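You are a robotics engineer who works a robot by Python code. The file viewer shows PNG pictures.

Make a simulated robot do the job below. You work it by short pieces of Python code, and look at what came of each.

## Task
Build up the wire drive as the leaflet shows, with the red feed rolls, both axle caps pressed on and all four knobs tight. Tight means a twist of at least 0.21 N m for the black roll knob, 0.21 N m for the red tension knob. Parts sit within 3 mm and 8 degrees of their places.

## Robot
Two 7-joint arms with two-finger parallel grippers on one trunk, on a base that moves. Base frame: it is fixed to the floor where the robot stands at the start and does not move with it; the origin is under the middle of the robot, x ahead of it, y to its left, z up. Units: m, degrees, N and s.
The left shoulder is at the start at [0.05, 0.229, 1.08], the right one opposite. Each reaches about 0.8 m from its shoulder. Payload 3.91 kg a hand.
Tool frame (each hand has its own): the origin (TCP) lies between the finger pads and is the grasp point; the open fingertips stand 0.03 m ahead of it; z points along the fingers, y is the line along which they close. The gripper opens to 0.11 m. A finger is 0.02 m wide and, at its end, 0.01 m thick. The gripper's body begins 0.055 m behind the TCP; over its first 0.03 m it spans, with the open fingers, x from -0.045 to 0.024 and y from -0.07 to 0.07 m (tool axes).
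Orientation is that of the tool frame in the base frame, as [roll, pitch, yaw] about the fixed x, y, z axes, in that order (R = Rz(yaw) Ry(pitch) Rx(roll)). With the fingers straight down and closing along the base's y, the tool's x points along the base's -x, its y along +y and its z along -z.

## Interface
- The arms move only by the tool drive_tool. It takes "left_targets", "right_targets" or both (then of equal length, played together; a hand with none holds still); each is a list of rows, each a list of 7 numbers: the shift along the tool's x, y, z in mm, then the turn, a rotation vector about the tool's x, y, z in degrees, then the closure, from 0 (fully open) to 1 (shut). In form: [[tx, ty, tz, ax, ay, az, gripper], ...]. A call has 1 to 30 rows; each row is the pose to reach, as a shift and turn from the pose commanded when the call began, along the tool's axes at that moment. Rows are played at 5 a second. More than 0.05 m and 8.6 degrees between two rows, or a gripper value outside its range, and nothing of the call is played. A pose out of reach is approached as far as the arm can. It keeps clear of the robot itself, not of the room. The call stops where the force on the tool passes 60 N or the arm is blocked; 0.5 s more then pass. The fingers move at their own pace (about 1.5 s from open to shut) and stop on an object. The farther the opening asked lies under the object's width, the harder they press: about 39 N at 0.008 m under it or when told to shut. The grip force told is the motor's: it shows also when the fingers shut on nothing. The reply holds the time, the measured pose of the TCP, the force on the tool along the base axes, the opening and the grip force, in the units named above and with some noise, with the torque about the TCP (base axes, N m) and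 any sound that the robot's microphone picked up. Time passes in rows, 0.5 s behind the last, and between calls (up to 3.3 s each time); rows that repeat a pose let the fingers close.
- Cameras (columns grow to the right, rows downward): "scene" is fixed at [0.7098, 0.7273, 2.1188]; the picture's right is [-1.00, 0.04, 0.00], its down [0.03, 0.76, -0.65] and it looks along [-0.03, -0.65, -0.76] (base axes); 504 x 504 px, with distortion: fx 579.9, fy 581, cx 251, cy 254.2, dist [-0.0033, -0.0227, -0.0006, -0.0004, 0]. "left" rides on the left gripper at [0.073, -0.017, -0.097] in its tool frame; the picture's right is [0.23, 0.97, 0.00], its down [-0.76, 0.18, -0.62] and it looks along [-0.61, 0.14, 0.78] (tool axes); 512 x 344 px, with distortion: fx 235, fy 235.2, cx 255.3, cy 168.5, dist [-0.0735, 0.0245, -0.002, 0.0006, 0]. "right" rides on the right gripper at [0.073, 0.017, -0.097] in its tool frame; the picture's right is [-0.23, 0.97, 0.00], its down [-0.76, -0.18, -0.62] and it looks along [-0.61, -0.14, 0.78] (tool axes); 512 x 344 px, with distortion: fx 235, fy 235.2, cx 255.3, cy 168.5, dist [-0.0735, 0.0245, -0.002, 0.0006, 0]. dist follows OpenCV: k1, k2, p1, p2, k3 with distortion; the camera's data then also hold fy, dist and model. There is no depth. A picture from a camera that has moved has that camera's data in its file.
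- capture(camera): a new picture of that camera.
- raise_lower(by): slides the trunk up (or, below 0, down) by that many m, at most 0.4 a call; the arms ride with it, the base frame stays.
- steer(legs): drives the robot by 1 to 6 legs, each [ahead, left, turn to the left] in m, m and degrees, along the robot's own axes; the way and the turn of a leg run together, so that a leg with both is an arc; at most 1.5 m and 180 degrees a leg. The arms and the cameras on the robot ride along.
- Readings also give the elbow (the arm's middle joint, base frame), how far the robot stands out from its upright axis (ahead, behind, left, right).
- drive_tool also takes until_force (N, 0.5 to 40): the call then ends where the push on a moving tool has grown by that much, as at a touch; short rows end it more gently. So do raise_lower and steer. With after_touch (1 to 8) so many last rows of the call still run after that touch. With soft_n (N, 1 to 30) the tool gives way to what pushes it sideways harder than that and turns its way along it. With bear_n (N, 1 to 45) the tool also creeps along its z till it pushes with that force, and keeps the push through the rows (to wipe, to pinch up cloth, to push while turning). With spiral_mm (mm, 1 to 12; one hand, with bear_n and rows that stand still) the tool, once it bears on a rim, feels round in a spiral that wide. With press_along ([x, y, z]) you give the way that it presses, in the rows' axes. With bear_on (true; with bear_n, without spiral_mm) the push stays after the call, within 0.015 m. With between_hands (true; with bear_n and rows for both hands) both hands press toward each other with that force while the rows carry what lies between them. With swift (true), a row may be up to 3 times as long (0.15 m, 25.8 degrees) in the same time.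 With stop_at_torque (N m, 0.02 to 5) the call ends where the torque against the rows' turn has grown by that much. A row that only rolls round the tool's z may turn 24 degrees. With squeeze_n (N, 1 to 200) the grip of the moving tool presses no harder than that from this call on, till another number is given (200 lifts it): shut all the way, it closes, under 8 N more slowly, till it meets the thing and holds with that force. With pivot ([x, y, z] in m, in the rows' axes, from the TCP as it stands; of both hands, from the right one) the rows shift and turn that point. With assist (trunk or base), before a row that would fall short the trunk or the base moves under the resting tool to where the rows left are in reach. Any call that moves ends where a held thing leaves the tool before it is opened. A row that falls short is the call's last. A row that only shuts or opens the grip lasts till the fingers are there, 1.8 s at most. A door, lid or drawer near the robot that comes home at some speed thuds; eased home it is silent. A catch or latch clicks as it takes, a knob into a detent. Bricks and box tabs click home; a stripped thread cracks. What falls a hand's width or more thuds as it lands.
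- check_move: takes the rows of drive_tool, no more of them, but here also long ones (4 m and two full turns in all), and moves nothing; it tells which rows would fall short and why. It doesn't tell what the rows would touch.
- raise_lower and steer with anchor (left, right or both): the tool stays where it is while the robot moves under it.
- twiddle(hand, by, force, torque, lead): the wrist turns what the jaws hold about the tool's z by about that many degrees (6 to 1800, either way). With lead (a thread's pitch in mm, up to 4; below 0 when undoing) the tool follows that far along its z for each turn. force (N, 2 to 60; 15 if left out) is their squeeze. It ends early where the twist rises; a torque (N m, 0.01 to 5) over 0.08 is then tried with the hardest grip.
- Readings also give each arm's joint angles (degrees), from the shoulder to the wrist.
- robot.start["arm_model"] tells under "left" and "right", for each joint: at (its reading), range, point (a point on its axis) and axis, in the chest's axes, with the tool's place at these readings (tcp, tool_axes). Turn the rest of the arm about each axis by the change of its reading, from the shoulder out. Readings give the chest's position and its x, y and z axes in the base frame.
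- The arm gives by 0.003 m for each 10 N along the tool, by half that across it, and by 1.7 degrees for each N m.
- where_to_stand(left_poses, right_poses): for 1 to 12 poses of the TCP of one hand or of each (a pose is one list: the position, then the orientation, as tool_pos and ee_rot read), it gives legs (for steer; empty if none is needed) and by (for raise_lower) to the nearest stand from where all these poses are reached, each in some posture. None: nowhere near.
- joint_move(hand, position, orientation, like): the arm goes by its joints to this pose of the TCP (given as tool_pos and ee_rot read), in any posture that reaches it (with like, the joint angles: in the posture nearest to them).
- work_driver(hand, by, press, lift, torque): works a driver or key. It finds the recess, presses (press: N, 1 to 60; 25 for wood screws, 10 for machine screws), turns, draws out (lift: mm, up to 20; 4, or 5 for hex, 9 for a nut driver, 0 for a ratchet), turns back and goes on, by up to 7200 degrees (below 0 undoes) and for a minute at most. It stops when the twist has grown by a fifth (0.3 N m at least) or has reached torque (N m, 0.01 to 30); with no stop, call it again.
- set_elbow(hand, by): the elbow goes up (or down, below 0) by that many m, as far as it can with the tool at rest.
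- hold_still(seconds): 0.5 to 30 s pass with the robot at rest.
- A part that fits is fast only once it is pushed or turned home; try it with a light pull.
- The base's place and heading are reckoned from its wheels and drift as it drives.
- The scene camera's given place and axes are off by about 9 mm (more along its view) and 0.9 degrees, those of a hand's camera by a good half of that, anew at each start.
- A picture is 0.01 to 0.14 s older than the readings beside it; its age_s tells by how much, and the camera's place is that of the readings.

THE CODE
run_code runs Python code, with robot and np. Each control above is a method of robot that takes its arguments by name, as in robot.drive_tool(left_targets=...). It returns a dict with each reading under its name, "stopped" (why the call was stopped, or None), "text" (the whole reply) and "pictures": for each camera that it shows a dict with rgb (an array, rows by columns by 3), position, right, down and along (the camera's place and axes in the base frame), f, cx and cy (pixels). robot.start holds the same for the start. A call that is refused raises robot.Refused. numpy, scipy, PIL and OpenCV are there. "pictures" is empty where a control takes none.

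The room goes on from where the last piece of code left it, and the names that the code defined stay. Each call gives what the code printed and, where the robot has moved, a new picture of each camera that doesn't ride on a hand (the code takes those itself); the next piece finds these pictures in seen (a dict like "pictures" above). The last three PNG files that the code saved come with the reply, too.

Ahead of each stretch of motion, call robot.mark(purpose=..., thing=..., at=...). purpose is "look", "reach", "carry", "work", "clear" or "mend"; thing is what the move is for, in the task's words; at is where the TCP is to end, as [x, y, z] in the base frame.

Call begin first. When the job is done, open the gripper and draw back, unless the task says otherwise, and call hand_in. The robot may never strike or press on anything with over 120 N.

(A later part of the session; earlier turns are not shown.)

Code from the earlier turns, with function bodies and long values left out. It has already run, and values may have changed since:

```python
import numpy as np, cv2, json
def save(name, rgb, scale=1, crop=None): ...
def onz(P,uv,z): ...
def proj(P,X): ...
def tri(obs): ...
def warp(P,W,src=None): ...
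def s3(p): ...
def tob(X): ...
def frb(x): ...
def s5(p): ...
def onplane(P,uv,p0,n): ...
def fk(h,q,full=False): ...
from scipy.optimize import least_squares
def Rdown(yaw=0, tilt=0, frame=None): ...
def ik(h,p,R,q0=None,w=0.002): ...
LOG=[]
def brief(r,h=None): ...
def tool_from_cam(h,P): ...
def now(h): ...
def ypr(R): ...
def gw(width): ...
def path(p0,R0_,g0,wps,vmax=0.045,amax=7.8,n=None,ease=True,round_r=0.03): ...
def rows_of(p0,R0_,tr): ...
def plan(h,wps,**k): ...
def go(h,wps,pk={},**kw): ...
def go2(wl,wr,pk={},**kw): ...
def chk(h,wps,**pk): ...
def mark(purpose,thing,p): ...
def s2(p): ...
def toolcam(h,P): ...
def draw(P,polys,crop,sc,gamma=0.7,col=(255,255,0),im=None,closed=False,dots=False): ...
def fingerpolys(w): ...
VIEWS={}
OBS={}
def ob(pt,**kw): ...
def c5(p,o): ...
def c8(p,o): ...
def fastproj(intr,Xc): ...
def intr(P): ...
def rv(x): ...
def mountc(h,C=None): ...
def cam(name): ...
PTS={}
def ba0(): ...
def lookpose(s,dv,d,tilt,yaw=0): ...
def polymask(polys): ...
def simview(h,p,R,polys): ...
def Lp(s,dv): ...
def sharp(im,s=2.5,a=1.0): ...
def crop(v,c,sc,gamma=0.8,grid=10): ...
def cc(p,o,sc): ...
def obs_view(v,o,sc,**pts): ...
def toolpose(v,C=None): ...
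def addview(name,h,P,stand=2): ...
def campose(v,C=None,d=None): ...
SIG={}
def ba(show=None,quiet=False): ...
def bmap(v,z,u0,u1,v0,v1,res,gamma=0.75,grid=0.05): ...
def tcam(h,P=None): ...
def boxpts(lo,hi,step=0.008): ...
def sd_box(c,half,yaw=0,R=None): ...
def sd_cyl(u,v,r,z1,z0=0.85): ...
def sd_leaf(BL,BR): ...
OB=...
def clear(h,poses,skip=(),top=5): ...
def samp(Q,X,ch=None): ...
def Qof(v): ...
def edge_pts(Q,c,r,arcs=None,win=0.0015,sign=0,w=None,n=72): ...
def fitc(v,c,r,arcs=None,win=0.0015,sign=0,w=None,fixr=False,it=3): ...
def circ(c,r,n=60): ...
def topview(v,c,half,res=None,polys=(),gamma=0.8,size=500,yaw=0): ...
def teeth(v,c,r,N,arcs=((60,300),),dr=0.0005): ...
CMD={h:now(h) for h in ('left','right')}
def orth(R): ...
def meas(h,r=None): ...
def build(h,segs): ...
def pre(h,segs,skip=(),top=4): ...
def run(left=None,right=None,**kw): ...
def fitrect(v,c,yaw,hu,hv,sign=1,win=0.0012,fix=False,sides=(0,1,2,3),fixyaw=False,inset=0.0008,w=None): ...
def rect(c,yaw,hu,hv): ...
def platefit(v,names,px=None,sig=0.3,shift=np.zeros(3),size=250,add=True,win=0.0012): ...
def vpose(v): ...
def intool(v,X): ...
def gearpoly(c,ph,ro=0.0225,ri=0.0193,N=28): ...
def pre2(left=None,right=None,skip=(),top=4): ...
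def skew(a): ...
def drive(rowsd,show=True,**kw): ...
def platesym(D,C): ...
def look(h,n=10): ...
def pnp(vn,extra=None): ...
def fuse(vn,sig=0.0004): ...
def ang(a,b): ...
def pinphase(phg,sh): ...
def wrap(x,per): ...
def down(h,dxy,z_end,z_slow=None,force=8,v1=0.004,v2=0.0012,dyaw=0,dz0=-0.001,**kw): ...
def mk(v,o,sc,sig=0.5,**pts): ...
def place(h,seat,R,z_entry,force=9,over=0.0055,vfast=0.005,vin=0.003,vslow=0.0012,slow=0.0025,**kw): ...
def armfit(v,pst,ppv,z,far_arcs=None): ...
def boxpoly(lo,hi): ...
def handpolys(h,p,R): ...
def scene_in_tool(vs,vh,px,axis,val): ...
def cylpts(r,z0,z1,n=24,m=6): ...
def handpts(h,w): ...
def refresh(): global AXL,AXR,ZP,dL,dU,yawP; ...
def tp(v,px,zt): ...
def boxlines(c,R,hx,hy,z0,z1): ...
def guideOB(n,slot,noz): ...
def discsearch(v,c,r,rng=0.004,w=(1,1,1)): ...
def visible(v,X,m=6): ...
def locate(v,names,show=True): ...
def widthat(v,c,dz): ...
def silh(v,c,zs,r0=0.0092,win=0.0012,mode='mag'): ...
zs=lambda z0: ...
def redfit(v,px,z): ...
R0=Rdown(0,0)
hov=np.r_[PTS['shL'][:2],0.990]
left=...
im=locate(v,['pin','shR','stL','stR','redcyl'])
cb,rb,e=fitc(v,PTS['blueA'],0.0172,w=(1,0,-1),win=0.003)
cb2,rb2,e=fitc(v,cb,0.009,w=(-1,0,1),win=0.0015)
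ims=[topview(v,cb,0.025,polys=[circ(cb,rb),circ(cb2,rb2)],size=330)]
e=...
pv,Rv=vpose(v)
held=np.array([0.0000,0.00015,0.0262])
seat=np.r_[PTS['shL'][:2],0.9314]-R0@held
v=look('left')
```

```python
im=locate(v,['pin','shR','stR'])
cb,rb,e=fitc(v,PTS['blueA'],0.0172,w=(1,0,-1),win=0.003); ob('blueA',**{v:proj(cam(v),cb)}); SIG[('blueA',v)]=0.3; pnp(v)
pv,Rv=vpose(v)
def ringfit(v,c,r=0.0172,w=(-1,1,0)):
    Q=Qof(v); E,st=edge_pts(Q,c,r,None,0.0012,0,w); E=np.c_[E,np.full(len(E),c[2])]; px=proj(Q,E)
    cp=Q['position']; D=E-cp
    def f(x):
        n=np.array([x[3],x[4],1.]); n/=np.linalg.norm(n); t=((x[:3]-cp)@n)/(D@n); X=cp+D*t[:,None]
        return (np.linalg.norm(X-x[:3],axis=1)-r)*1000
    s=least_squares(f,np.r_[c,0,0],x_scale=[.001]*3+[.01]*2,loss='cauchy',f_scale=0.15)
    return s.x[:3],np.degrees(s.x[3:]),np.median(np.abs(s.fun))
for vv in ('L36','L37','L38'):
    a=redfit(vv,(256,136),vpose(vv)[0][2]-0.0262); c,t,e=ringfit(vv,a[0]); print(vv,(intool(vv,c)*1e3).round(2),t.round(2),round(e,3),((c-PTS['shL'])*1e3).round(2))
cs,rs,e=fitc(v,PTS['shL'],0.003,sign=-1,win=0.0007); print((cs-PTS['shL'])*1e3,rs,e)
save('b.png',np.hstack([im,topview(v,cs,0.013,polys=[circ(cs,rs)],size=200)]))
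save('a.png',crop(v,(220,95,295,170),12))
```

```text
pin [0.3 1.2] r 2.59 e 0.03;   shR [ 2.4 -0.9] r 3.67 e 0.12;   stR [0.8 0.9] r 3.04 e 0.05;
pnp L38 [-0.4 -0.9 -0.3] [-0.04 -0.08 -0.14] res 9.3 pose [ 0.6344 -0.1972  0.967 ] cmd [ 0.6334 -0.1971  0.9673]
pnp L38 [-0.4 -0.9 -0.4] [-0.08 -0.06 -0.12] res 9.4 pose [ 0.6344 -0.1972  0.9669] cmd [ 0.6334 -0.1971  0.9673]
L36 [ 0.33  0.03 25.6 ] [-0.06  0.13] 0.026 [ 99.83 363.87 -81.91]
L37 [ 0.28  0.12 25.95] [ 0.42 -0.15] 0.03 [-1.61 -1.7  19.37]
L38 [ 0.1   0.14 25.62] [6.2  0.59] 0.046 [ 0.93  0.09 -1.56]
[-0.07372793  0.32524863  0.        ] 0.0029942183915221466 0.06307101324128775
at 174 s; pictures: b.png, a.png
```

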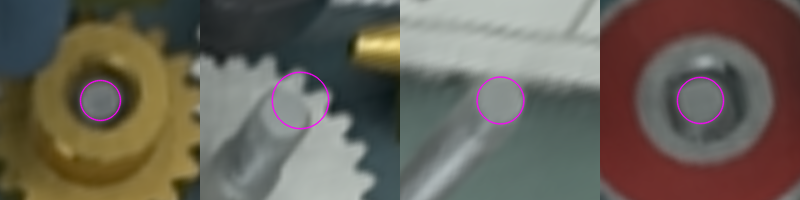

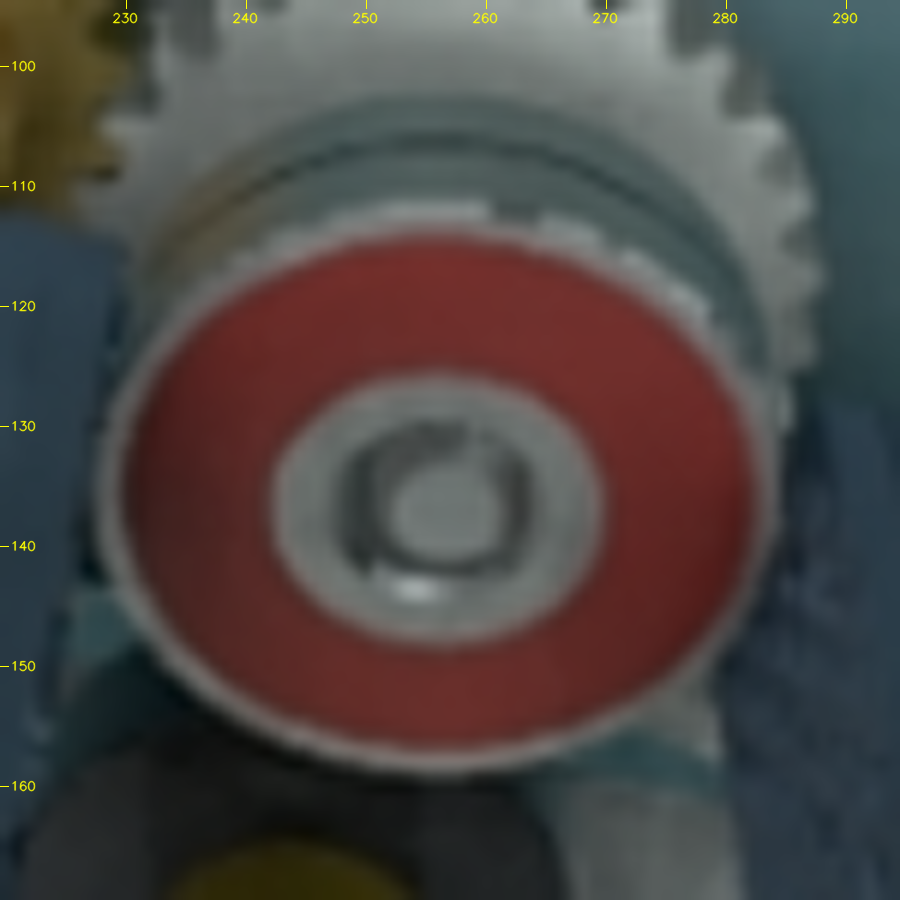

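```python
OBS['shR'].pop('L38',None); ob('shL',L38=proj(cam(v),cs)); SIG[('shL','L38')]=0.3; pnp('L38')
c,t,e=ringfit(v,redfit(v,(256,136),vpose(v)[0][2]-0.0262)[0]); print((c-PTS['shL'])*1e3,t)
mark('carry','red feed roll',seat)
r=down('left',np.array([-0.0012,0.0005]),z_end=0.9555,z_slow=0.9605,force=8,v1=0.002,dz0=-0.0004)
v=look('left'); save('a.png',crop(v,(170,60,360,230),5))
```

```text
pnp L38 [-0.3 -1.2 -0.4] [-0.01 -0.   -0.04] res 0.7 pose [ 0.6346 -0.1975  0.9669] cmd [ 0.6334 -0.1971  0.9673]
[ 1.09121836 -0.18666906 -1.56272771] [6.22106108 0.52430516]
t 176.7 rows 10 stopped: stopped in row 10 (left hand): the force on the tool changed by as much as was asked; the commanded pose now lies on the row's line, as far along as the tool got
   left [ 0.6327 -0.1954  0.9615] ypr 0.22 0.16 -0.29 err [0.5 1.1 0. ] [-0.31 -0.13  0.15] F [0.  0.3 0.6] T [-0.03  0.03  0.  ] w 0.0368 ff 20.6 q [ 75  18 -84 106  76 -95  98]
view L39
at 177 s; pictures: scene, a.png
```

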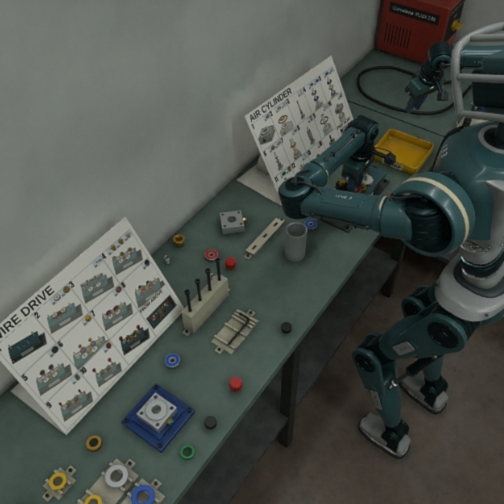

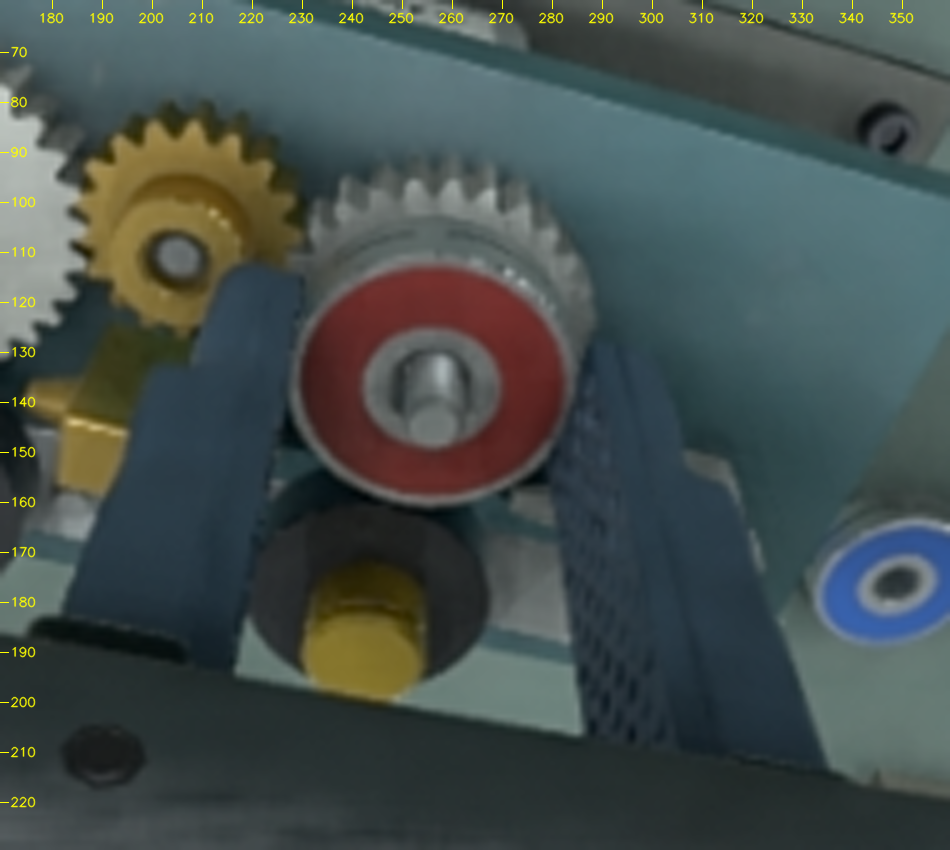

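```python
def addblue(v):
    cb,rb,e=fitc(v,PTS['blueA'],0.0172,w=(1,0,-1),win=0.003); print('  blue',((cb-PTS['blueA'])*1e3).round(1)[:2],round(rb*1e3,2),round(e,2)); ob('blueA',**{v:proj(cam(v),cb)}); SIG[('blueA',v)]=0.3
addblue(v); im=locate(v,['pin','shL','stR']); save('b.png',im)
c,t,e=ringfit(v,redfit(v,(256,136),vpose(v)[0][2]-0.0262)[0]); print(c,(c-PTS['shL'])*1e3,t,intool(v,c))
```

```text
blue [0.4 1.9] 17.26 0.05
   pin [-0.3  1.5] r 2.57 e 0.03;   shL [-0.1  1.4] r 3.01 e 0.06;   stR [ 0.6 -3.3] r 2.70 e 0.15;
pnp L39 [ 2.1 -1.  -3.4] [ 0.2  -0.07  0.5 ] res 4.8 pose [ 0.6347 -0.197   0.9572] cmd [ 0.6323 -0.1965  0.9607]
[ 0.63463375 -0.19691306  0.93155228] [  1.27330007   0.12833286 -11.28719362] [ 0.29296507 -0.55794412] [9.47658859e-05 6.22379769e-05 2.56784563e-02]
at 177 s; pictures: b.png
```

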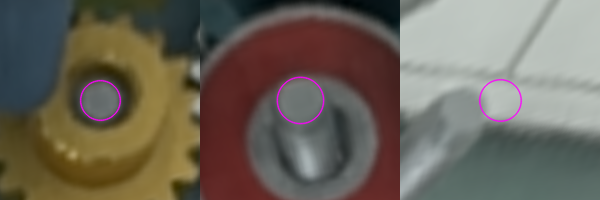

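```python
OBS['stR'].pop(v,None); VIEWS[v]['d']=np.zeros(6); pnp(v)
c,t,e=ringfit(v,redfit(v,(256,136),vpose(v)[0][2]-0.0262)[0]); print(c,(c-PTS['shL'])*1e3,t,intool(v,c))
print(LOG[-1]['text'])
Q=cam(v); a=PTS['shL']
pv,Rv=vpose(v)
fing=[pv+Rv@np.array([x,y,0.03]) for x,y in [(0.01,-0.0186),(0.01,-0.0286),(-0.01,-0.0286),(-0.01,-0.0186),(0.01,-0.0186)]]
save('a.png',draw(Q,[circ(np.r_[a[:2],0.9194],0.01875),circ(np.r_[a[:2],0.9314],0.0172),circ(np.r_[PTS['pin'][:2],0.9274],0.0098),np.array(fing)],(170,70,320,190),6))
```

```text
pnp L39 [ 0.3 -1.4 -0.2] [-0.12  0.02  0.08] res 0.5 pose [ 0.6328 -0.1974  0.9605] cmd [ 0.6323 -0.1965  0.9607]
[ 0.63267641 -0.19745191  0.93483605] [-0.68404478 -0.4105168  -8.0034253 ] [ 0.43355717 -0.22727449] [1.20280493e-04 5.47414480e-05 2.56276534e-02]
clock: 176.7
left_tool_pos: [0.3829, -0.5405, 0.9598]
left_ee_rot: [-179.7, 0.1, 142.6]
left_wrist_force: [0.2, 0.2, 0.6]
left_torque: [-0.01, 0.04, 0.0]
left_grip_width: 0.0368
left_finger_force: 20.6
left_joint angles: [74.9, 17.8, -84.0, 106.2, 76.4, -94.9, 97.5]
left_elbow: [0.5804, -0.3147, 1.1261]
right_tool_pos: [0.1573, -0.8129, 1.0367]
right_ee_rot: [179.9, 15.1, 120.1]
right_wrist_force: [0.4, 0.1, 0.4]
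right_torque: [0.0, 0.01, -0.01]
right_grip_width: 0.0257
right_finger_force: 0.0
right_joint angles: [100.4, 75.3, -98.7, 118.6, -99.4, 81.4, -123.9]
right_elbow: [-0.166, -0.727, 1.2192]
left joints allow a turn about the tool's z of: [270.0, -80.0]
trunk travel left (down, up): [-0.425, 0.078]
robot x, y, heading: [0.1239, -0.2666, -47.9]
stands out: [0.458, 0.295, 0.358, 0.588]
chest position: [0.1244, -0.2671, 1.2045]
chest axes: [[0.6721, -0.7405, 0.0], [0.7405, 0.6721, -0.0001], [0.0, 0.0001, 1.0]]
stops so far: 1
stopped in row 10 (left hand): the force on the tool changed by as much as was asked; the commanded pose now lies on the row's line, as far along as the tool got
at 177 s; pictures: a.png
```

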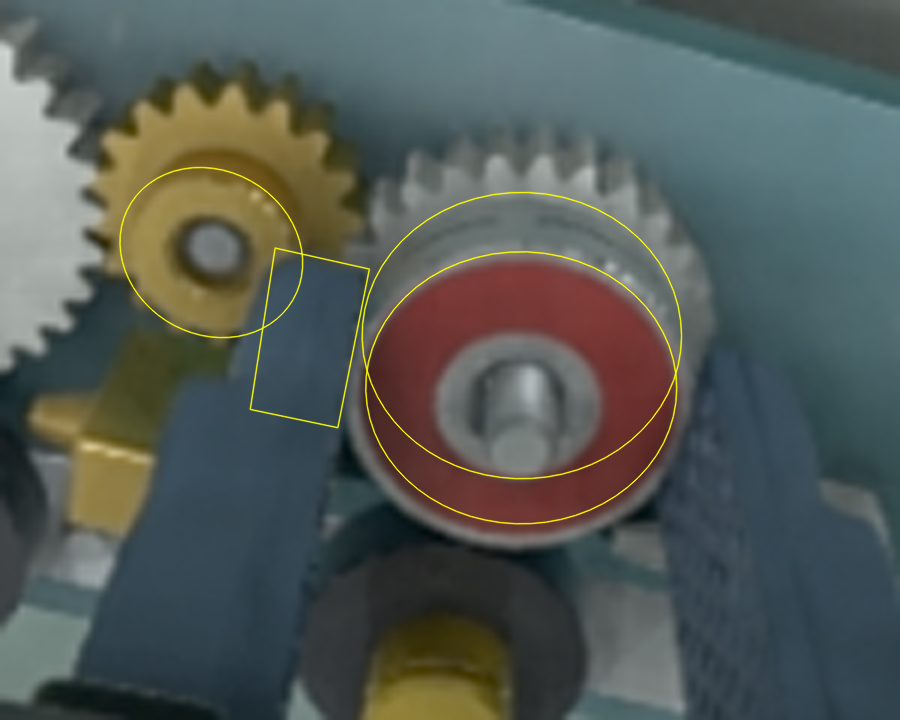

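```python
fuse(v,0.0003)
OB.pop('redA',None); OB['fL']=sd_cyl(PTS['shL'][0],PTS['shL'][1],0.01875,0.9314)
p,R=CMD['left']
gB=np.r_[PTS['redB'][:2]+[-0.0004,0.003],0.8865]
left=[('grip',gw(0.0425)),dict(wps=[(p+[0,0,0.03],R,None),(p+[0.005,0.03,0.065],None,gw(0.05)),(np.array([0.76,0.04,1.02]),None,gw(0.055)),(gB+[-0.005,-0.01,0.075],R0,None),(gB+[0,0,0.03],None,None),(gB,None,None)],vmax=0.04)]
ok=pre2(left,None,skip=('redB','fL'))
if ok:
    mark('reach','red feed roll',gB)
    r=run(left)
    v=look('left'); save('a.png',crop(v,(170,60,360,230),5))
```

```text
18 rows; every row is in reach
   left 18 hub 3.1f, gC 4.1f, pin 4.7f, gW 4.9f
t 181.0 rows 18 stopped: None
   left [0.8715 0.1945 0.8865] ypr 0.20 -0.15 -0.16 err [0.7 1.7 0. ] [-0.18  0.08  0.15] F [ 0.6 -0.5 -1.1] T [ 0.01  0.02 -0.01] w 0.0554 ff 0.1 q [ 68  51 -77  60  80 -80  19]
view L40
at 181 s; pictures: scene, a.png
```

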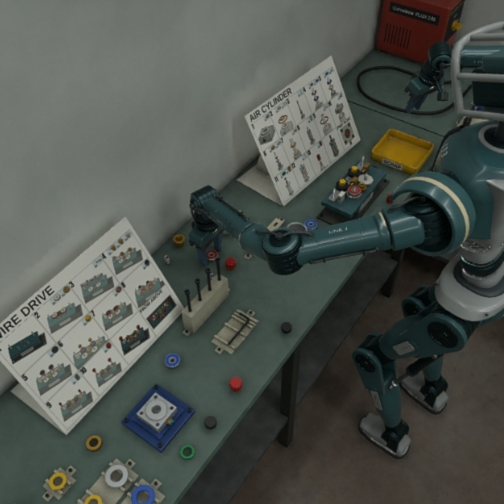

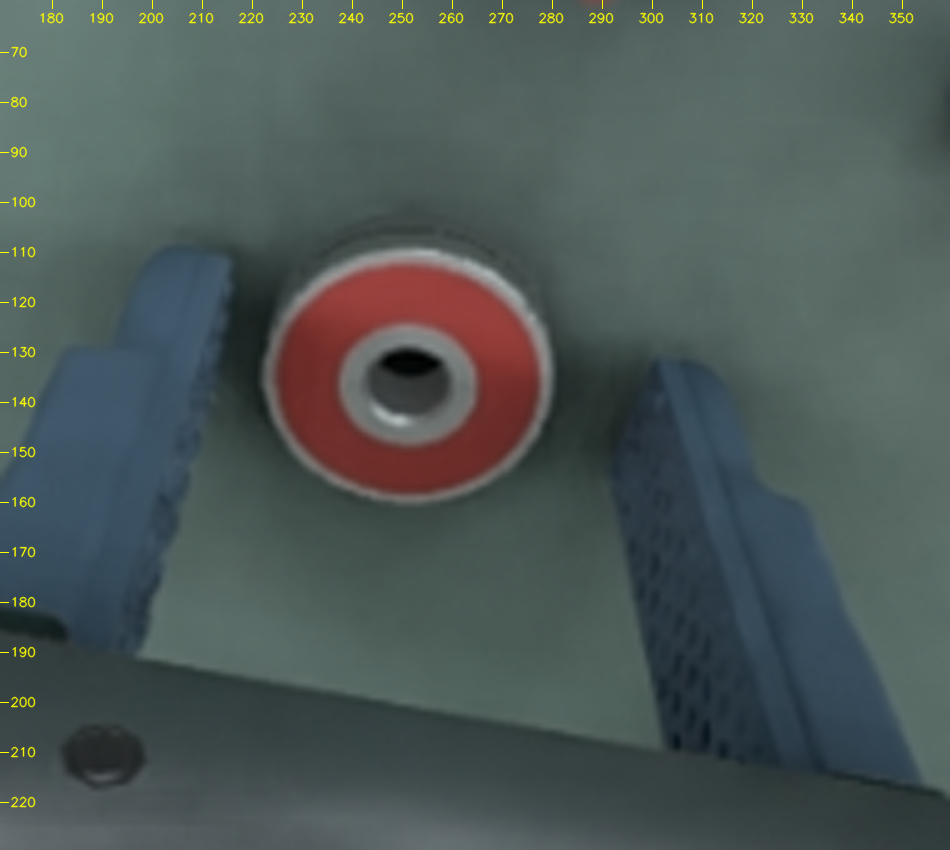

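```python
save('c.png',crop(v,(0,0,512,344),2,grid=50))
c,t,e=ringfit(v,redfit(v,(251,136),vpose(v)[0][2]-0.026)[0]); ti=intool(v,c); print(c,t,ti*1e3)
p,R=CMD['left']
g=p+R@np.array([ti[0]-0.0002,ti[1]-0.0001,ti[2]-0.0256])
hov=np.r_[PTS['shR'][:2]+[0.0005,0.001],0.990]
left=[dict(wps=[(g,R0,gw(0.044))],n=2,ease=False),('grip',1.0),
      dict(wps=[(g+[0,0,0.035],None,None),(np.array([0.83,0.14,1.00]),None,None),(np.array([0.70,-0.06,1.035]),None,None),(np.r_[hov[:2]+[0,0.03],1.02],None,None),(hov,None,None)],vmax=0.04)]
ok=pre2(left,None,skip=('redB',))
if ok and abs(ti[2]-0.0256)<0.002:
    mark('carry','red feed roll',hov)
    r=run(left,squeeze_n=25)
    v=look('left'); save('a.png',crop(v,(0,0,512,260),2,grid=50))
```

```text
[0.87115082 0.19136059 0.86072455] [-0.22817829 -0.0458769 ] [-0.42023582 -3.05528836 25.79178104]
20 rows; every row is in reach
   left 20 shR 17.3f, capR 26.4f, gC 27.6f, prR 31.4f
t 186.0 rows 20 stopped: None
   left [ 0.6344 -0.2697  0.99  ] ypr 0.13 -0.09 -0.18 err [ 0.7 -0.9 -0.7] [-0.14  0.04  0.21] F [-0.4  0.5 -1.4] T [-0.02 -0.02  0.01] w 0.0366 ff 21.1 q [ 78   4 -82  93  78 -97  97]
view L41
at 186 s; pictures: scene, c.png, a.png
```

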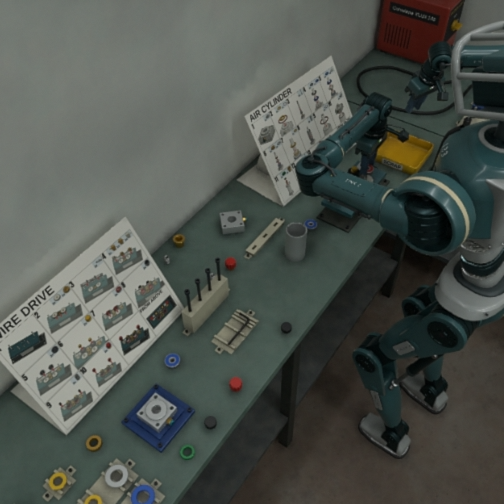

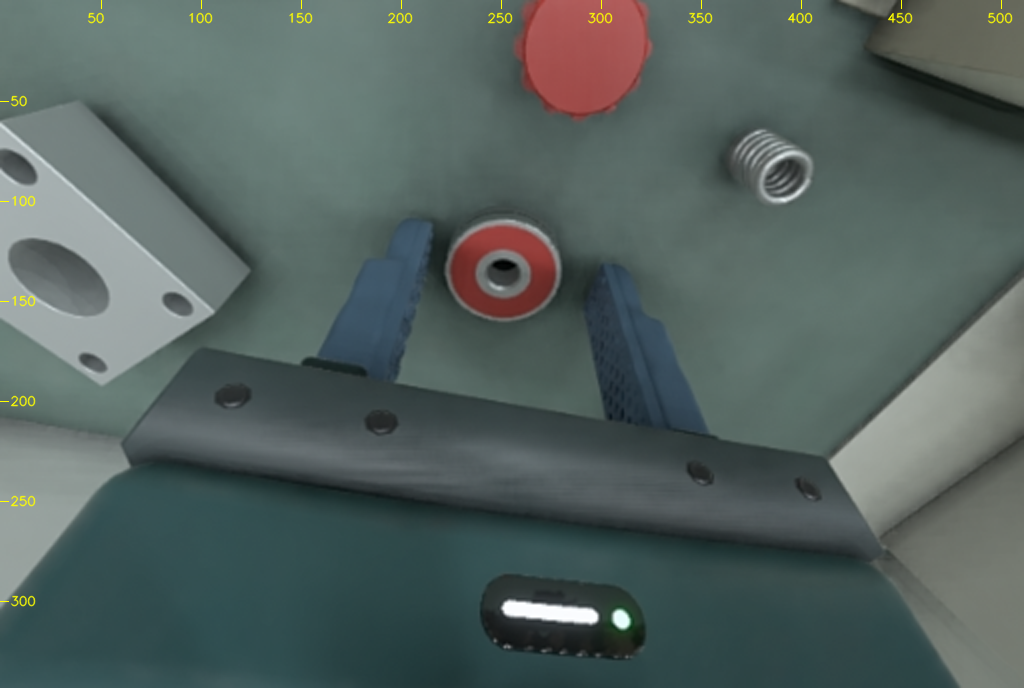

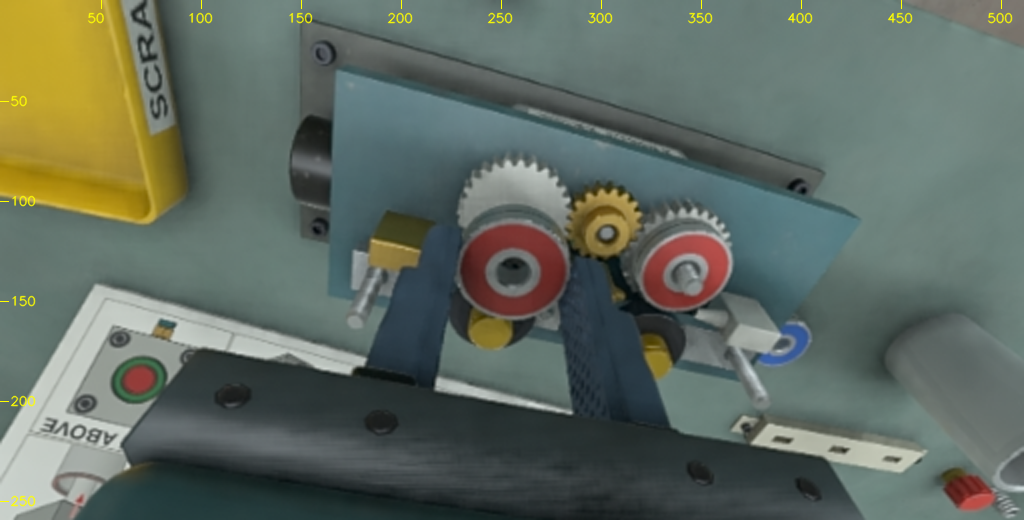

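```python
OB.pop('redB',None)
im=locate(v,['pin','shL','stL','stR']); save('b.png',im)
c,t,e=ringfit(v,redfit(v,(256,136),vpose(v)[0][2]-0.026)[0]); ti=intool(v,c); print('held',(c-PTS['shR'])*1e3,t,ti*1e3)
c,t,e=ringfit(v,fitc(v,np.r_[PTS['shL'][:2],0.9314],0.0172,w=(-1,1,0),win=0.0012)[0]); print('left roll',c,(c-PTS['shL'])*1e3,t,e)
```

```text
pin [0.3 1. ] r 2.50 e 0.05;   shL [0.4 1. ] r 3.08 e 0.09;   stL [0.4 0.4] r 3.15 e 0.07;   stR [0.2 1.2] r 2.93 e 0.07;
pnp L41 [-0.5 -1.2  0.4] [ 0.04 -0.04  0.08] res 1.0 pose [ 0.6329 -0.2698  0.9899] cmd [ 0.6332 -0.2682  0.9898]
held [-0.17610939 -0.66634167 20.65712599] [ 0.42753255 -0.36054042] [ 0.54428075  0.07782935 26.5685075 ]
left roll [ 0.63270224 -0.1977423   0.93250423] [ -0.65821192  -0.70090719 -10.33523713] [-0.2731901  0.1331343] 0.04668874284731277
at 186 s; pictures: b.png
```

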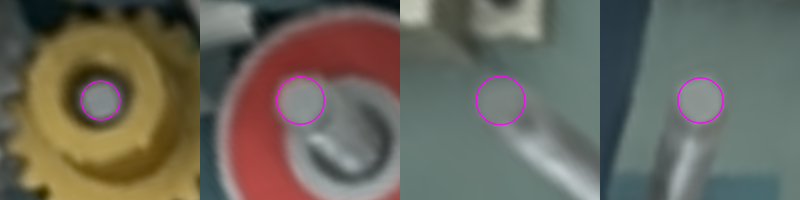

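```python
fuse(v,0.0002)
held=np.array([0.0001,0.0002,0.0273])
seat=np.r_[PTS['shR'][:2],0.9314]-R0@held
mid=seat+[0,0,0.0125]
print(CMD['left'][0],mid)
mark('carry','red feed roll',seat)
r=run([dict(wps=[(np.r_[seat[:2],0.9845],R0,None)],vmax=0.005,ease=False),dict(wps=[(mid,None,None)],vmax=0.003,ease=False)],until_force=6)
v=look('left'); im=locate(v,['pin','shL','shR','stL','stR']); save('b.png',im)
c,t,e=ringfit(v,redfit(v,(256,136),vpose(v)[0][2]-0.027)[0],r=0.0173); ti=intool(v,c); print('held',(c-PTS['shR'])*1e3,t,ti*1e3)
save('a.png',crop(v,(220,95,295,170),10))
```

```text
[ 0.63295614 -0.26958773  0.9898364 ] [ 0.63265287 -0.26925535  0.9712    ]
t 187.7 rows 7 stopped: None
   left [ 0.6351 -0.2675  0.9712] ypr 0.20 -0.04 -0.06 err [1.5 1.5 0.6] [-0.08  0.02  0.15] F [-0.7  0.5 -1.1] T [ 0.   -0.05  0.01] w 0.0366 ff 21.3 q [ 76   4 -83  92  77 -96  97]
view L42
   pin [-0.2 -0. ] r 2.50 e 0.06;   shL [0.1 0.2] r 3.10 e 0.11;   shR [0.1 0.4] r 3.08 e 0.05;   stL [-0.2 -0.1] r 3.11 e 0.10;   stR [-0.1  0.2] r 2.96 e 0.06;
pnp L42 [-0.  -0.2  0.1] [ 0.04 -0.04  0.03] res 0.8 pose [ 0.6334 -0.2687  0.9717] cmd [ 0.6328 -0.2691  0.9714]
held [0.81371694 0.55945267 1.60571586] [ 0.33500258 -0.12481442] [ 0.08916335  0.15665801 27.34471585]
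at 188 s; pictures: scene, b.png, a.png
```

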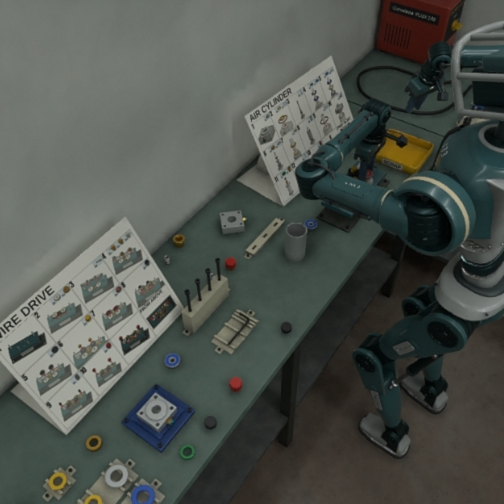

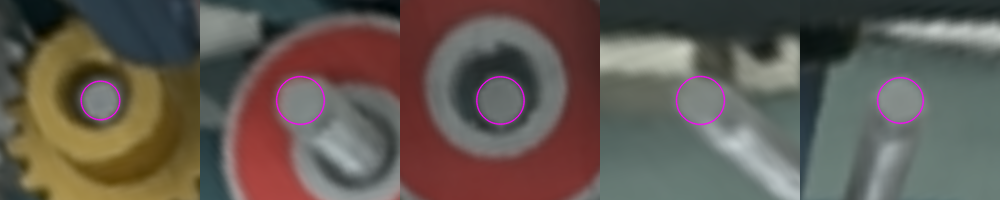

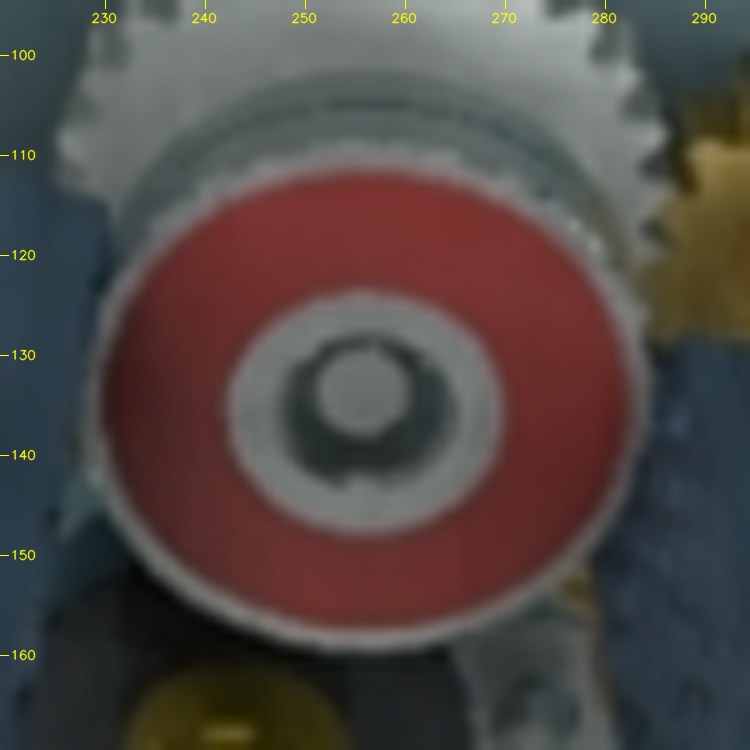

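```python
fuse(v,0.0002)
r=down('left',np.array([-0.0009,-0.0004]),z_end=0.9578,z_slow=0.9612,force=7,v1=0.0022,dz0=-0.001)
v=look('left'); im=locate(v,['shL','shR','stL','stR']); save('b.png',im)
c,t,e=ringfit(v,redfit(v,(256,136),vpose(v)[0][2]-0.027)[0],r=0.0173); ti=intool(v,c); print('held',c,(c-PTS['shR'])*1e3,t,ti*1e3)
save('a.png',crop(v,(170,60,400,230),4))
```

```text
t 189.7 rows 9 stopped: None
   left [ 0.6333 -0.2669  0.9605] ypr 0.21 -0.17 0.12 err [0.6 1.8 2.3] [0.06 0.09 0.19] F [ 0.8 -0.4  4.5] T [ 0.13 -0.02 -0.03] w 0.0366 ff 21.3 q [ 75   4 -84  92  76 -95  97]
view L43
   shL [0.1 1.3] r 3.06 e 0.09;   shR [0.5 1.6] r 3.05 e 0.08;   stL [ 1.2 -2. ] r 3.81 e 0.15;   stR [-3.9 -3.3] r 2.03 e 0.09;
pnp L43 [ 2.6 -0.6 -0.3] [ 0.2  -0.17  2.26] res 14.5 pose [ 0.6356 -0.2679  0.9597] cmd [ 0.6325 -0.2691  0.958 ]
held [ 0.63556299 -0.26754717  0.93233029] [  3.01012126   1.50817828 -10.37488498] [-0.12938909 -0.45459405] [ 0.04734358  0.19618777 27.3882749 ]
at 190 s; pictures: scene, b.png, a.png
```

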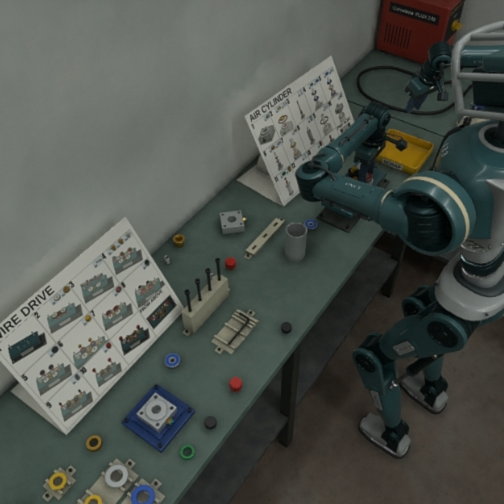

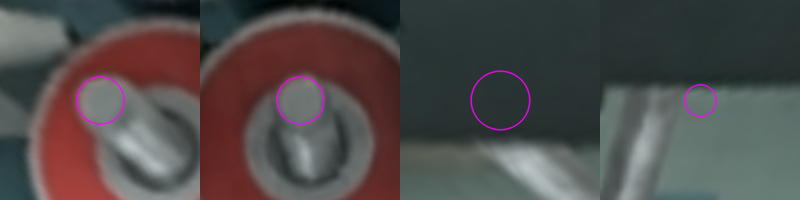

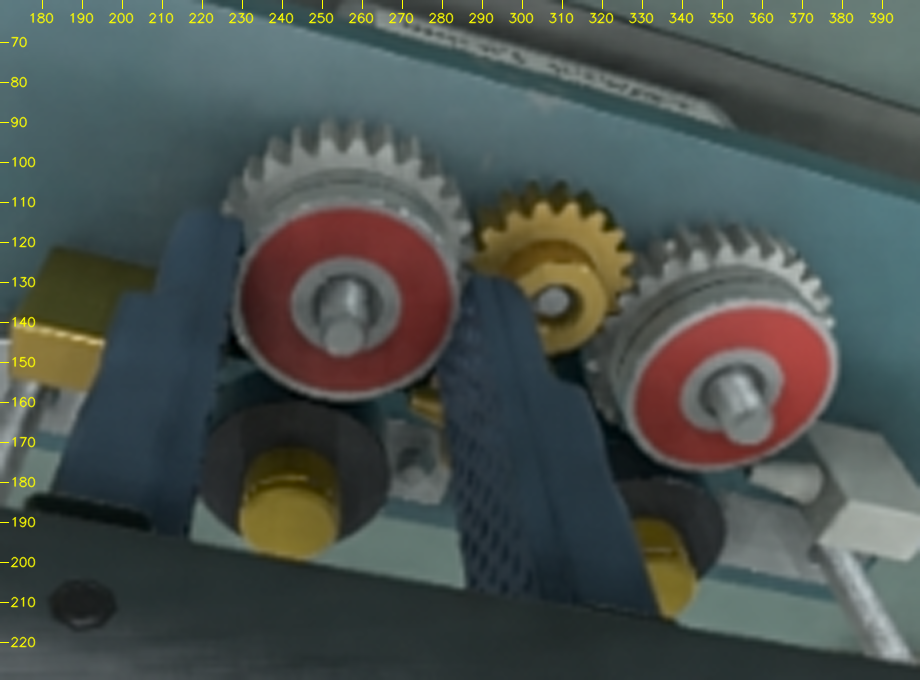

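```python
for n in ('stL','stR'): OBS[n].pop('L43',None)
VIEWS['L43']['d']=np.zeros(6); pnp('L43')
print({n:(PTS[n].round(4),list(OBS.get(n,{}).keys())) for n in ('bkA','bkB','rkA','rkB','sprA','sprB') if n in PTS})
def views_of(X,maxd=0.5):
    out=[]
    for vn in VIEWS:
        Q=cam(vn); d=(X-Q['position'])@Q['along']
        if d<0.05 or np.linalg.norm(X-Q['position'])>maxd: continue
        px=np.ravel(proj(Q,X)); 
        if 5<px[0]<507 and 5<px[1]<340 and (px[1]<185+0.12*(px[0]-150) or px[0]<60 or px[0]>450): out.append((vn,px.round(0),round(np.linalg.norm(X-Q['position']),3)))
    return out
for n in ('bkA','bkB','rkB','rkA','sprA','sprB'):
    print(n,views_of(PTS[n],0.7))
```

```text
pnp L43 [-0.6 -1.6  0.2] [ 0.08  0.01 -0.08] res 0.6 pose [ 0.6324 -0.2689  0.9603] cmd [ 0.6325 -0.2691  0.958 ]
{'bkA': (array([0.5626, 0.2798, 0.8666]), ['S0', 'R0', 'L5']), 'rkA': (array([0.8036, 0.1923, 0.8767]), ['L2', 'L1', 'S0']), 'rkB': (array([0.5728, 0.4867, 0.8795]), ['L10', 'S0']), 'sprA': (array([0.9631, 0.2772, 0.8701]), ['L2', 'L1', 'S0', 'L4', 'L16']), 'sprB': (array([0.8187, 0.256 , 0.8702]), ['L2', 'L1', 'S0'])}
bkA [('R0', array([291., 187.]), np.float64(0.514)), ('L5', array([ 55., 183.]), np.float64(0.319)), ('L6', array([ 16., 226.]), np.float64(0.294))]
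Traceback (most recent call last):
  File "code119", line 13, in <module>
    print(n,views_of(PTS[n],0.7))
                     ~~~^^^
KeyError: 'bkB'
at 190 s; pictures: none, as the robot has not moved
```

```python
def zoom(vn,X,half=25,sc=8,gamma=0.6):
    px=np.ravel(proj(cam(vn),X)).round().astype(int); P=VIEWS[vn]['P']; H,W=P['rgbf'].shape[:2]
    x0=int(np.clip(px[0]-half,0,W-2*half)); y0=int(np.clip(px[1]-half,0,H-2*half))
    im=crop(vn,(x0,y0,x0+2*half,y0+2*half),sc,gamma=gamma); cv2.putText(im,vn,(5,im.shape[0]-8),0,0.6,(0,255,255),2); return im
bkB=np.array([0.567,0.595,0.866])
print(views_of(bkB,0.7)); print(views_of(PTS['rkB'],0.5)); print(views_of(PTS['rkA'],0.35)); print(views_of(PTS['sprB'],0.35)); print(views_of(PTS['sprA'],0.4))
save('a.png',np.hstack([zoom(vn,PTS['bkA'],20,8) for vn in ('R0','L5','L6')]))
import os,glob
print(sorted(glob.glob('*.png')))
```

```text
[]
[('L6', array([69., 14.]), np.float64(0.133)), ('L10', array([317.,  36.]), np.float64(0.155))]
[('L40', array([288.,  25.]), np.float64(0.119))]
[('L16', array([200., 184.]), np.float64(0.223)), ('L40', array([390.,  90.]), np.float64(0.149))]
[('L16', array([352., 195.]), np.float64(0.245))]
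['a.png', 'b.png', 'c.png', 'left.png', 'right.png', 'scene.png']
at 190 s; pictures: a.png
```

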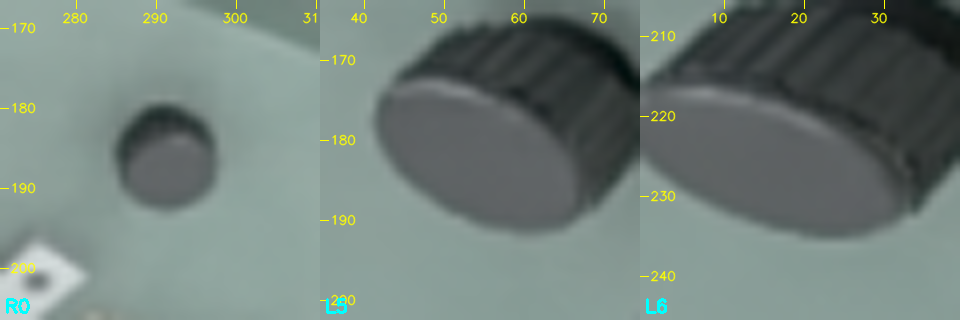

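```python
Q=cam('L5'); b=PTS['bkA']
a1=draw(Q,[circ(b,0.0134),circ(np.r_[b[:2],0.8475],0.0134)],(30,145,100,205),8,gamma=0.5)
a2=draw(cam('L6'),[circ(b,0.0134),circ(np.r_[b[:2],0.8475],0.0134)],(0,185,70,245),8,gamma=0.5)
save('a.png',np.hstack([a1,a2]))
th=[]
for vn in ['L0','L1','L2','L3','L4','L5']:
    if vn in VIEWS:
        im=crop(vn,(0,0,512,344),1,grid=0); cv2.putText(im,vn,(5,20),0,0.7,(0,255,255),2); th.append(im)
while len(th)%2: th.append(np.zeros_like(th[0]))
save('b.png',np.vstack([np.hstack(th[i:i+2]) for i in range(0,len(th),2)]))
```

```text
at 190 s; pictures: a.png, b.png
```

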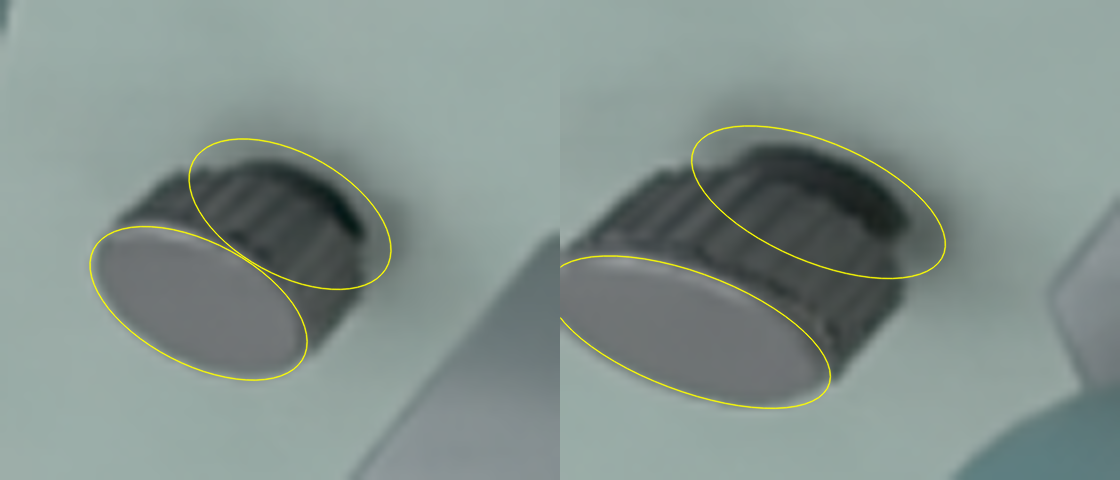

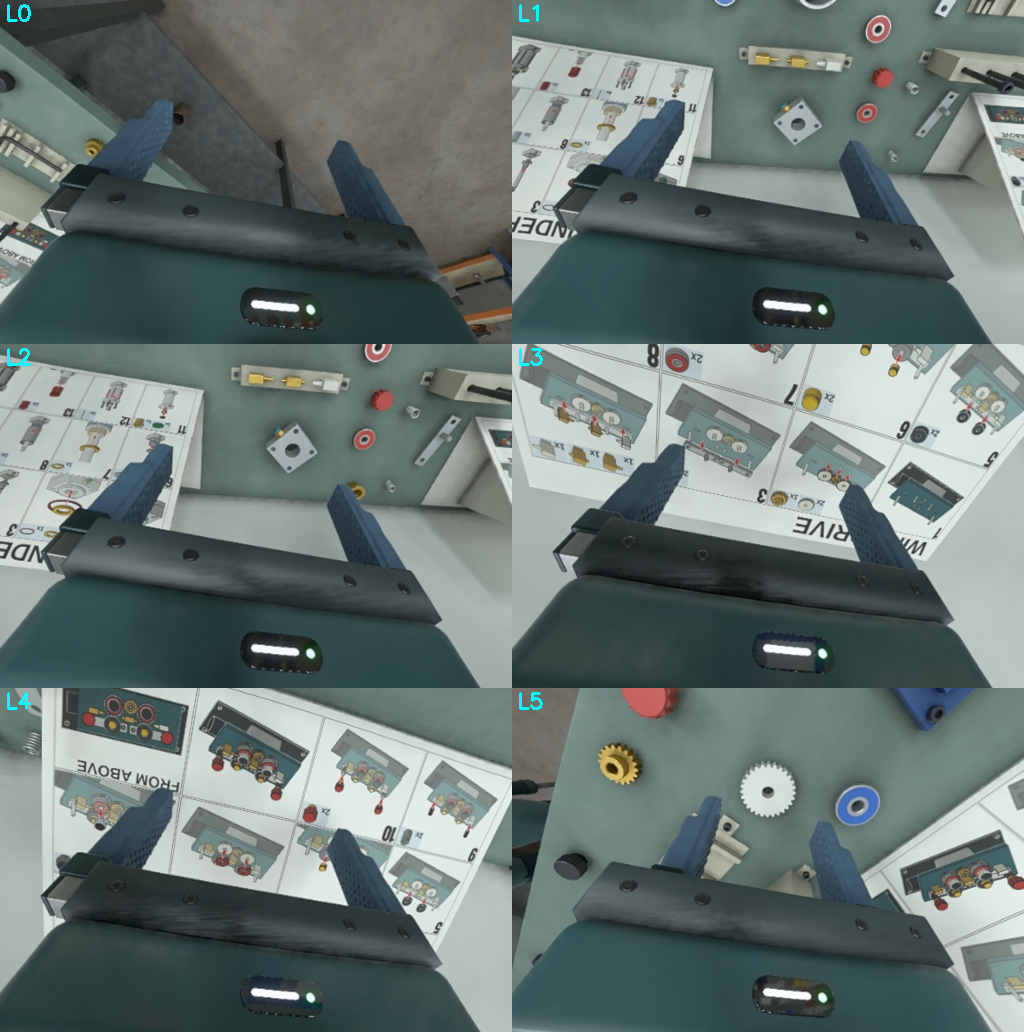

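```python
fuse('L43',0.0003); CMD['left']=(np.r_[CMD['left'][0][:2],0.9585],CMD['left'][1])
OB['fR']=sd_cyl(PTS['shR'][0],PTS['shR'][1],0.01875,0.9314)
p,R=CMD['left']; RK=Rdown(55,0)
gK=np.r_[PTS['bkA'][:2]+[0,0.001],0.8895]
left=[dict(wps=[(p+[0,0,0.0016],R,gw(0.042))],n=1,ease=False),('grip',gw(0.0418)),dict(wps=[(p+[0,0,0.035],R,None),(p+[-0.01,0.04,0.07],Rdown(5,0),gw(0.047)),(np.array([0.58,0.12,1.02]),Rdown(45,0),gw(0.05)),(gK+[0,-0.012,0.07],RK,None),(gK+[0,0,0.03],None,None),(gK,None,None)],vmax=0.042)]
ok=pre2(left,None,skip=('bkA','fR'))
if ok:
    mark('reach','black roll knob',gK)
    r=run(left)
    v=look('left'); save('a.png',crop(v,(170,60,360,230),5,gamma=0.6))
```

```text
20 rows; every row is in reach
   left 20 hub 2.6f, gO 3.4f, gC 4.1f, pin 4.4f
t 194.2 rows 20 stopped: None
   left [0.5634 0.2822 0.8889] ypr 55.08 -0.20 -0.20 err [ 0.6  2.  -1.1] [-0.21 -0.04  0.14] F [ 0.1 -0.  -0.7] T [ 0.04 -0.03  0.02] w 0.0499 ff 0.1 q [ 63 109 -97 125  78 -58  84]
view L44
at 194 s; pictures: scene, a.png
```

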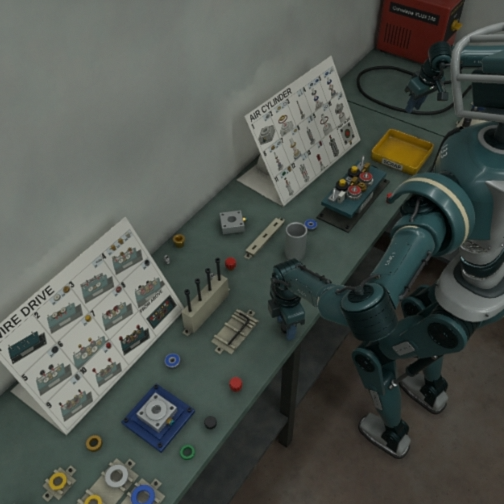

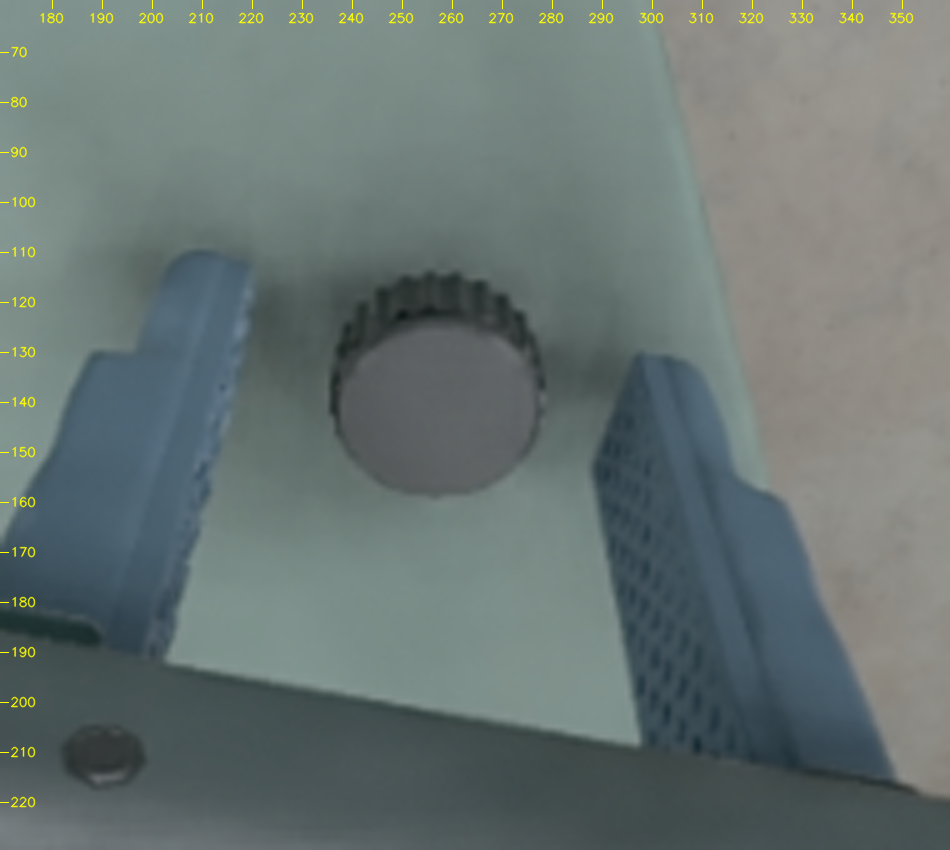

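```python
def kfit(v,c,r=0.013,arcs=None,win=0.001):
    return fitc(v,c,r,arcs=arcs,win=win,w=(1,-2,1),sign=-1)
ims=[]
for vn in ('L5','L44'):
    for z in (0.865,0.8666,0.868):
        c0=onz(cam(vn),(257,141),z) if vn=='L44' else np.r_[PTS['bkA'][:2],z]
        c,r_,e=fitc(vn,c0,0.013,win=0.0012); print(vn,z,c.round(4),round(r_*1e3,2),round(e,2),(intool(vn,c)*1e3).round(2))
    ims.append(topview(vn,c,0.02,polys=[circ(c,r_)],size=500,gamma=0.5))
save('b.png',np.hstack(ims))
```

```text
L5 0.865 [0.5619 0.2779 0.865 ] 13.47 0.17 [-130.41 -189.04   70.83]
L5 0.8666 [0.5626 0.2802 0.8666] 13.36 0.17 [-128.56 -187.5    69.24]
L5 0.868 [0.5631 0.2822 0.868 ] 13.25 0.13 [-126.95 -186.19   67.84]
L44 0.865 [0.5631 0.2846 0.865 ] 13.55 0.15 [-2.28  1.36 23.7 ]
L44 0.8666 [0.5628 0.2836 0.8666] 13.39 0.15 [-1.33  1.11 22.1 ]
L44 0.868 [0.5625 0.2829 0.868 ] 13.23 0.14 [-0.51  0.91 20.71]
at 194 s; pictures: b.png
```

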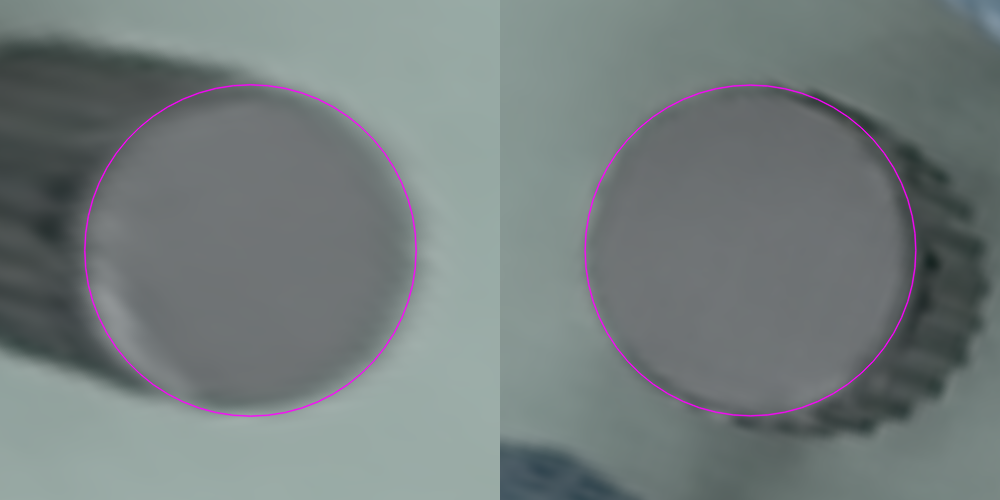

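```python
p,R=CMD['left']
g=p+R@np.array([-0.0009,0.0009,0.0])
hov=np.r_[PTS['shL'][:2]+[0.0,0.0005],0.991]
left=[dict(wps=[(g,RK,gw(0.034))],n=2,ease=False),('grip',1.0),
      dict(wps=[(g+[0,0,0.035],None,None),(np.array([0.57,0.22,1.0]),None,None),(np.array([0.60,0.0,1.03]),None,None),(np.r_[hov[:2]+[0,0.03],1.02],None,None),(hov,None,None)],vmax=0.042)]
ok=pre2(left,None,skip=('bkA',))
if ok:
    mark('carry','black roll knob',hov)
    r=run(left,squeeze_n=25)
    v=look('left'); save('a.png',crop(v,(0,0,512,260),2,grid=50))
```

```text
19 rows; every row is in reach
   left 19 shL 18.2f, capL 24.2f, gC 29.3f, fL 29.6f
t 199.0 rows 19 stopped: None
   left [ 0.6354 -0.1961  0.9921] ypr 55.10 -0.06 -0.15 err [1.5 0.1 0.4] [-0.1  -0.09  0.15] F [0.5 0.7 0.1] T [-0.01 -0.02 -0.01] w 0.0272 ff 23.2 q [ 79  18 -83 106  81 -96 153]
view L45
at 199 s; pictures: scene, a.png
```

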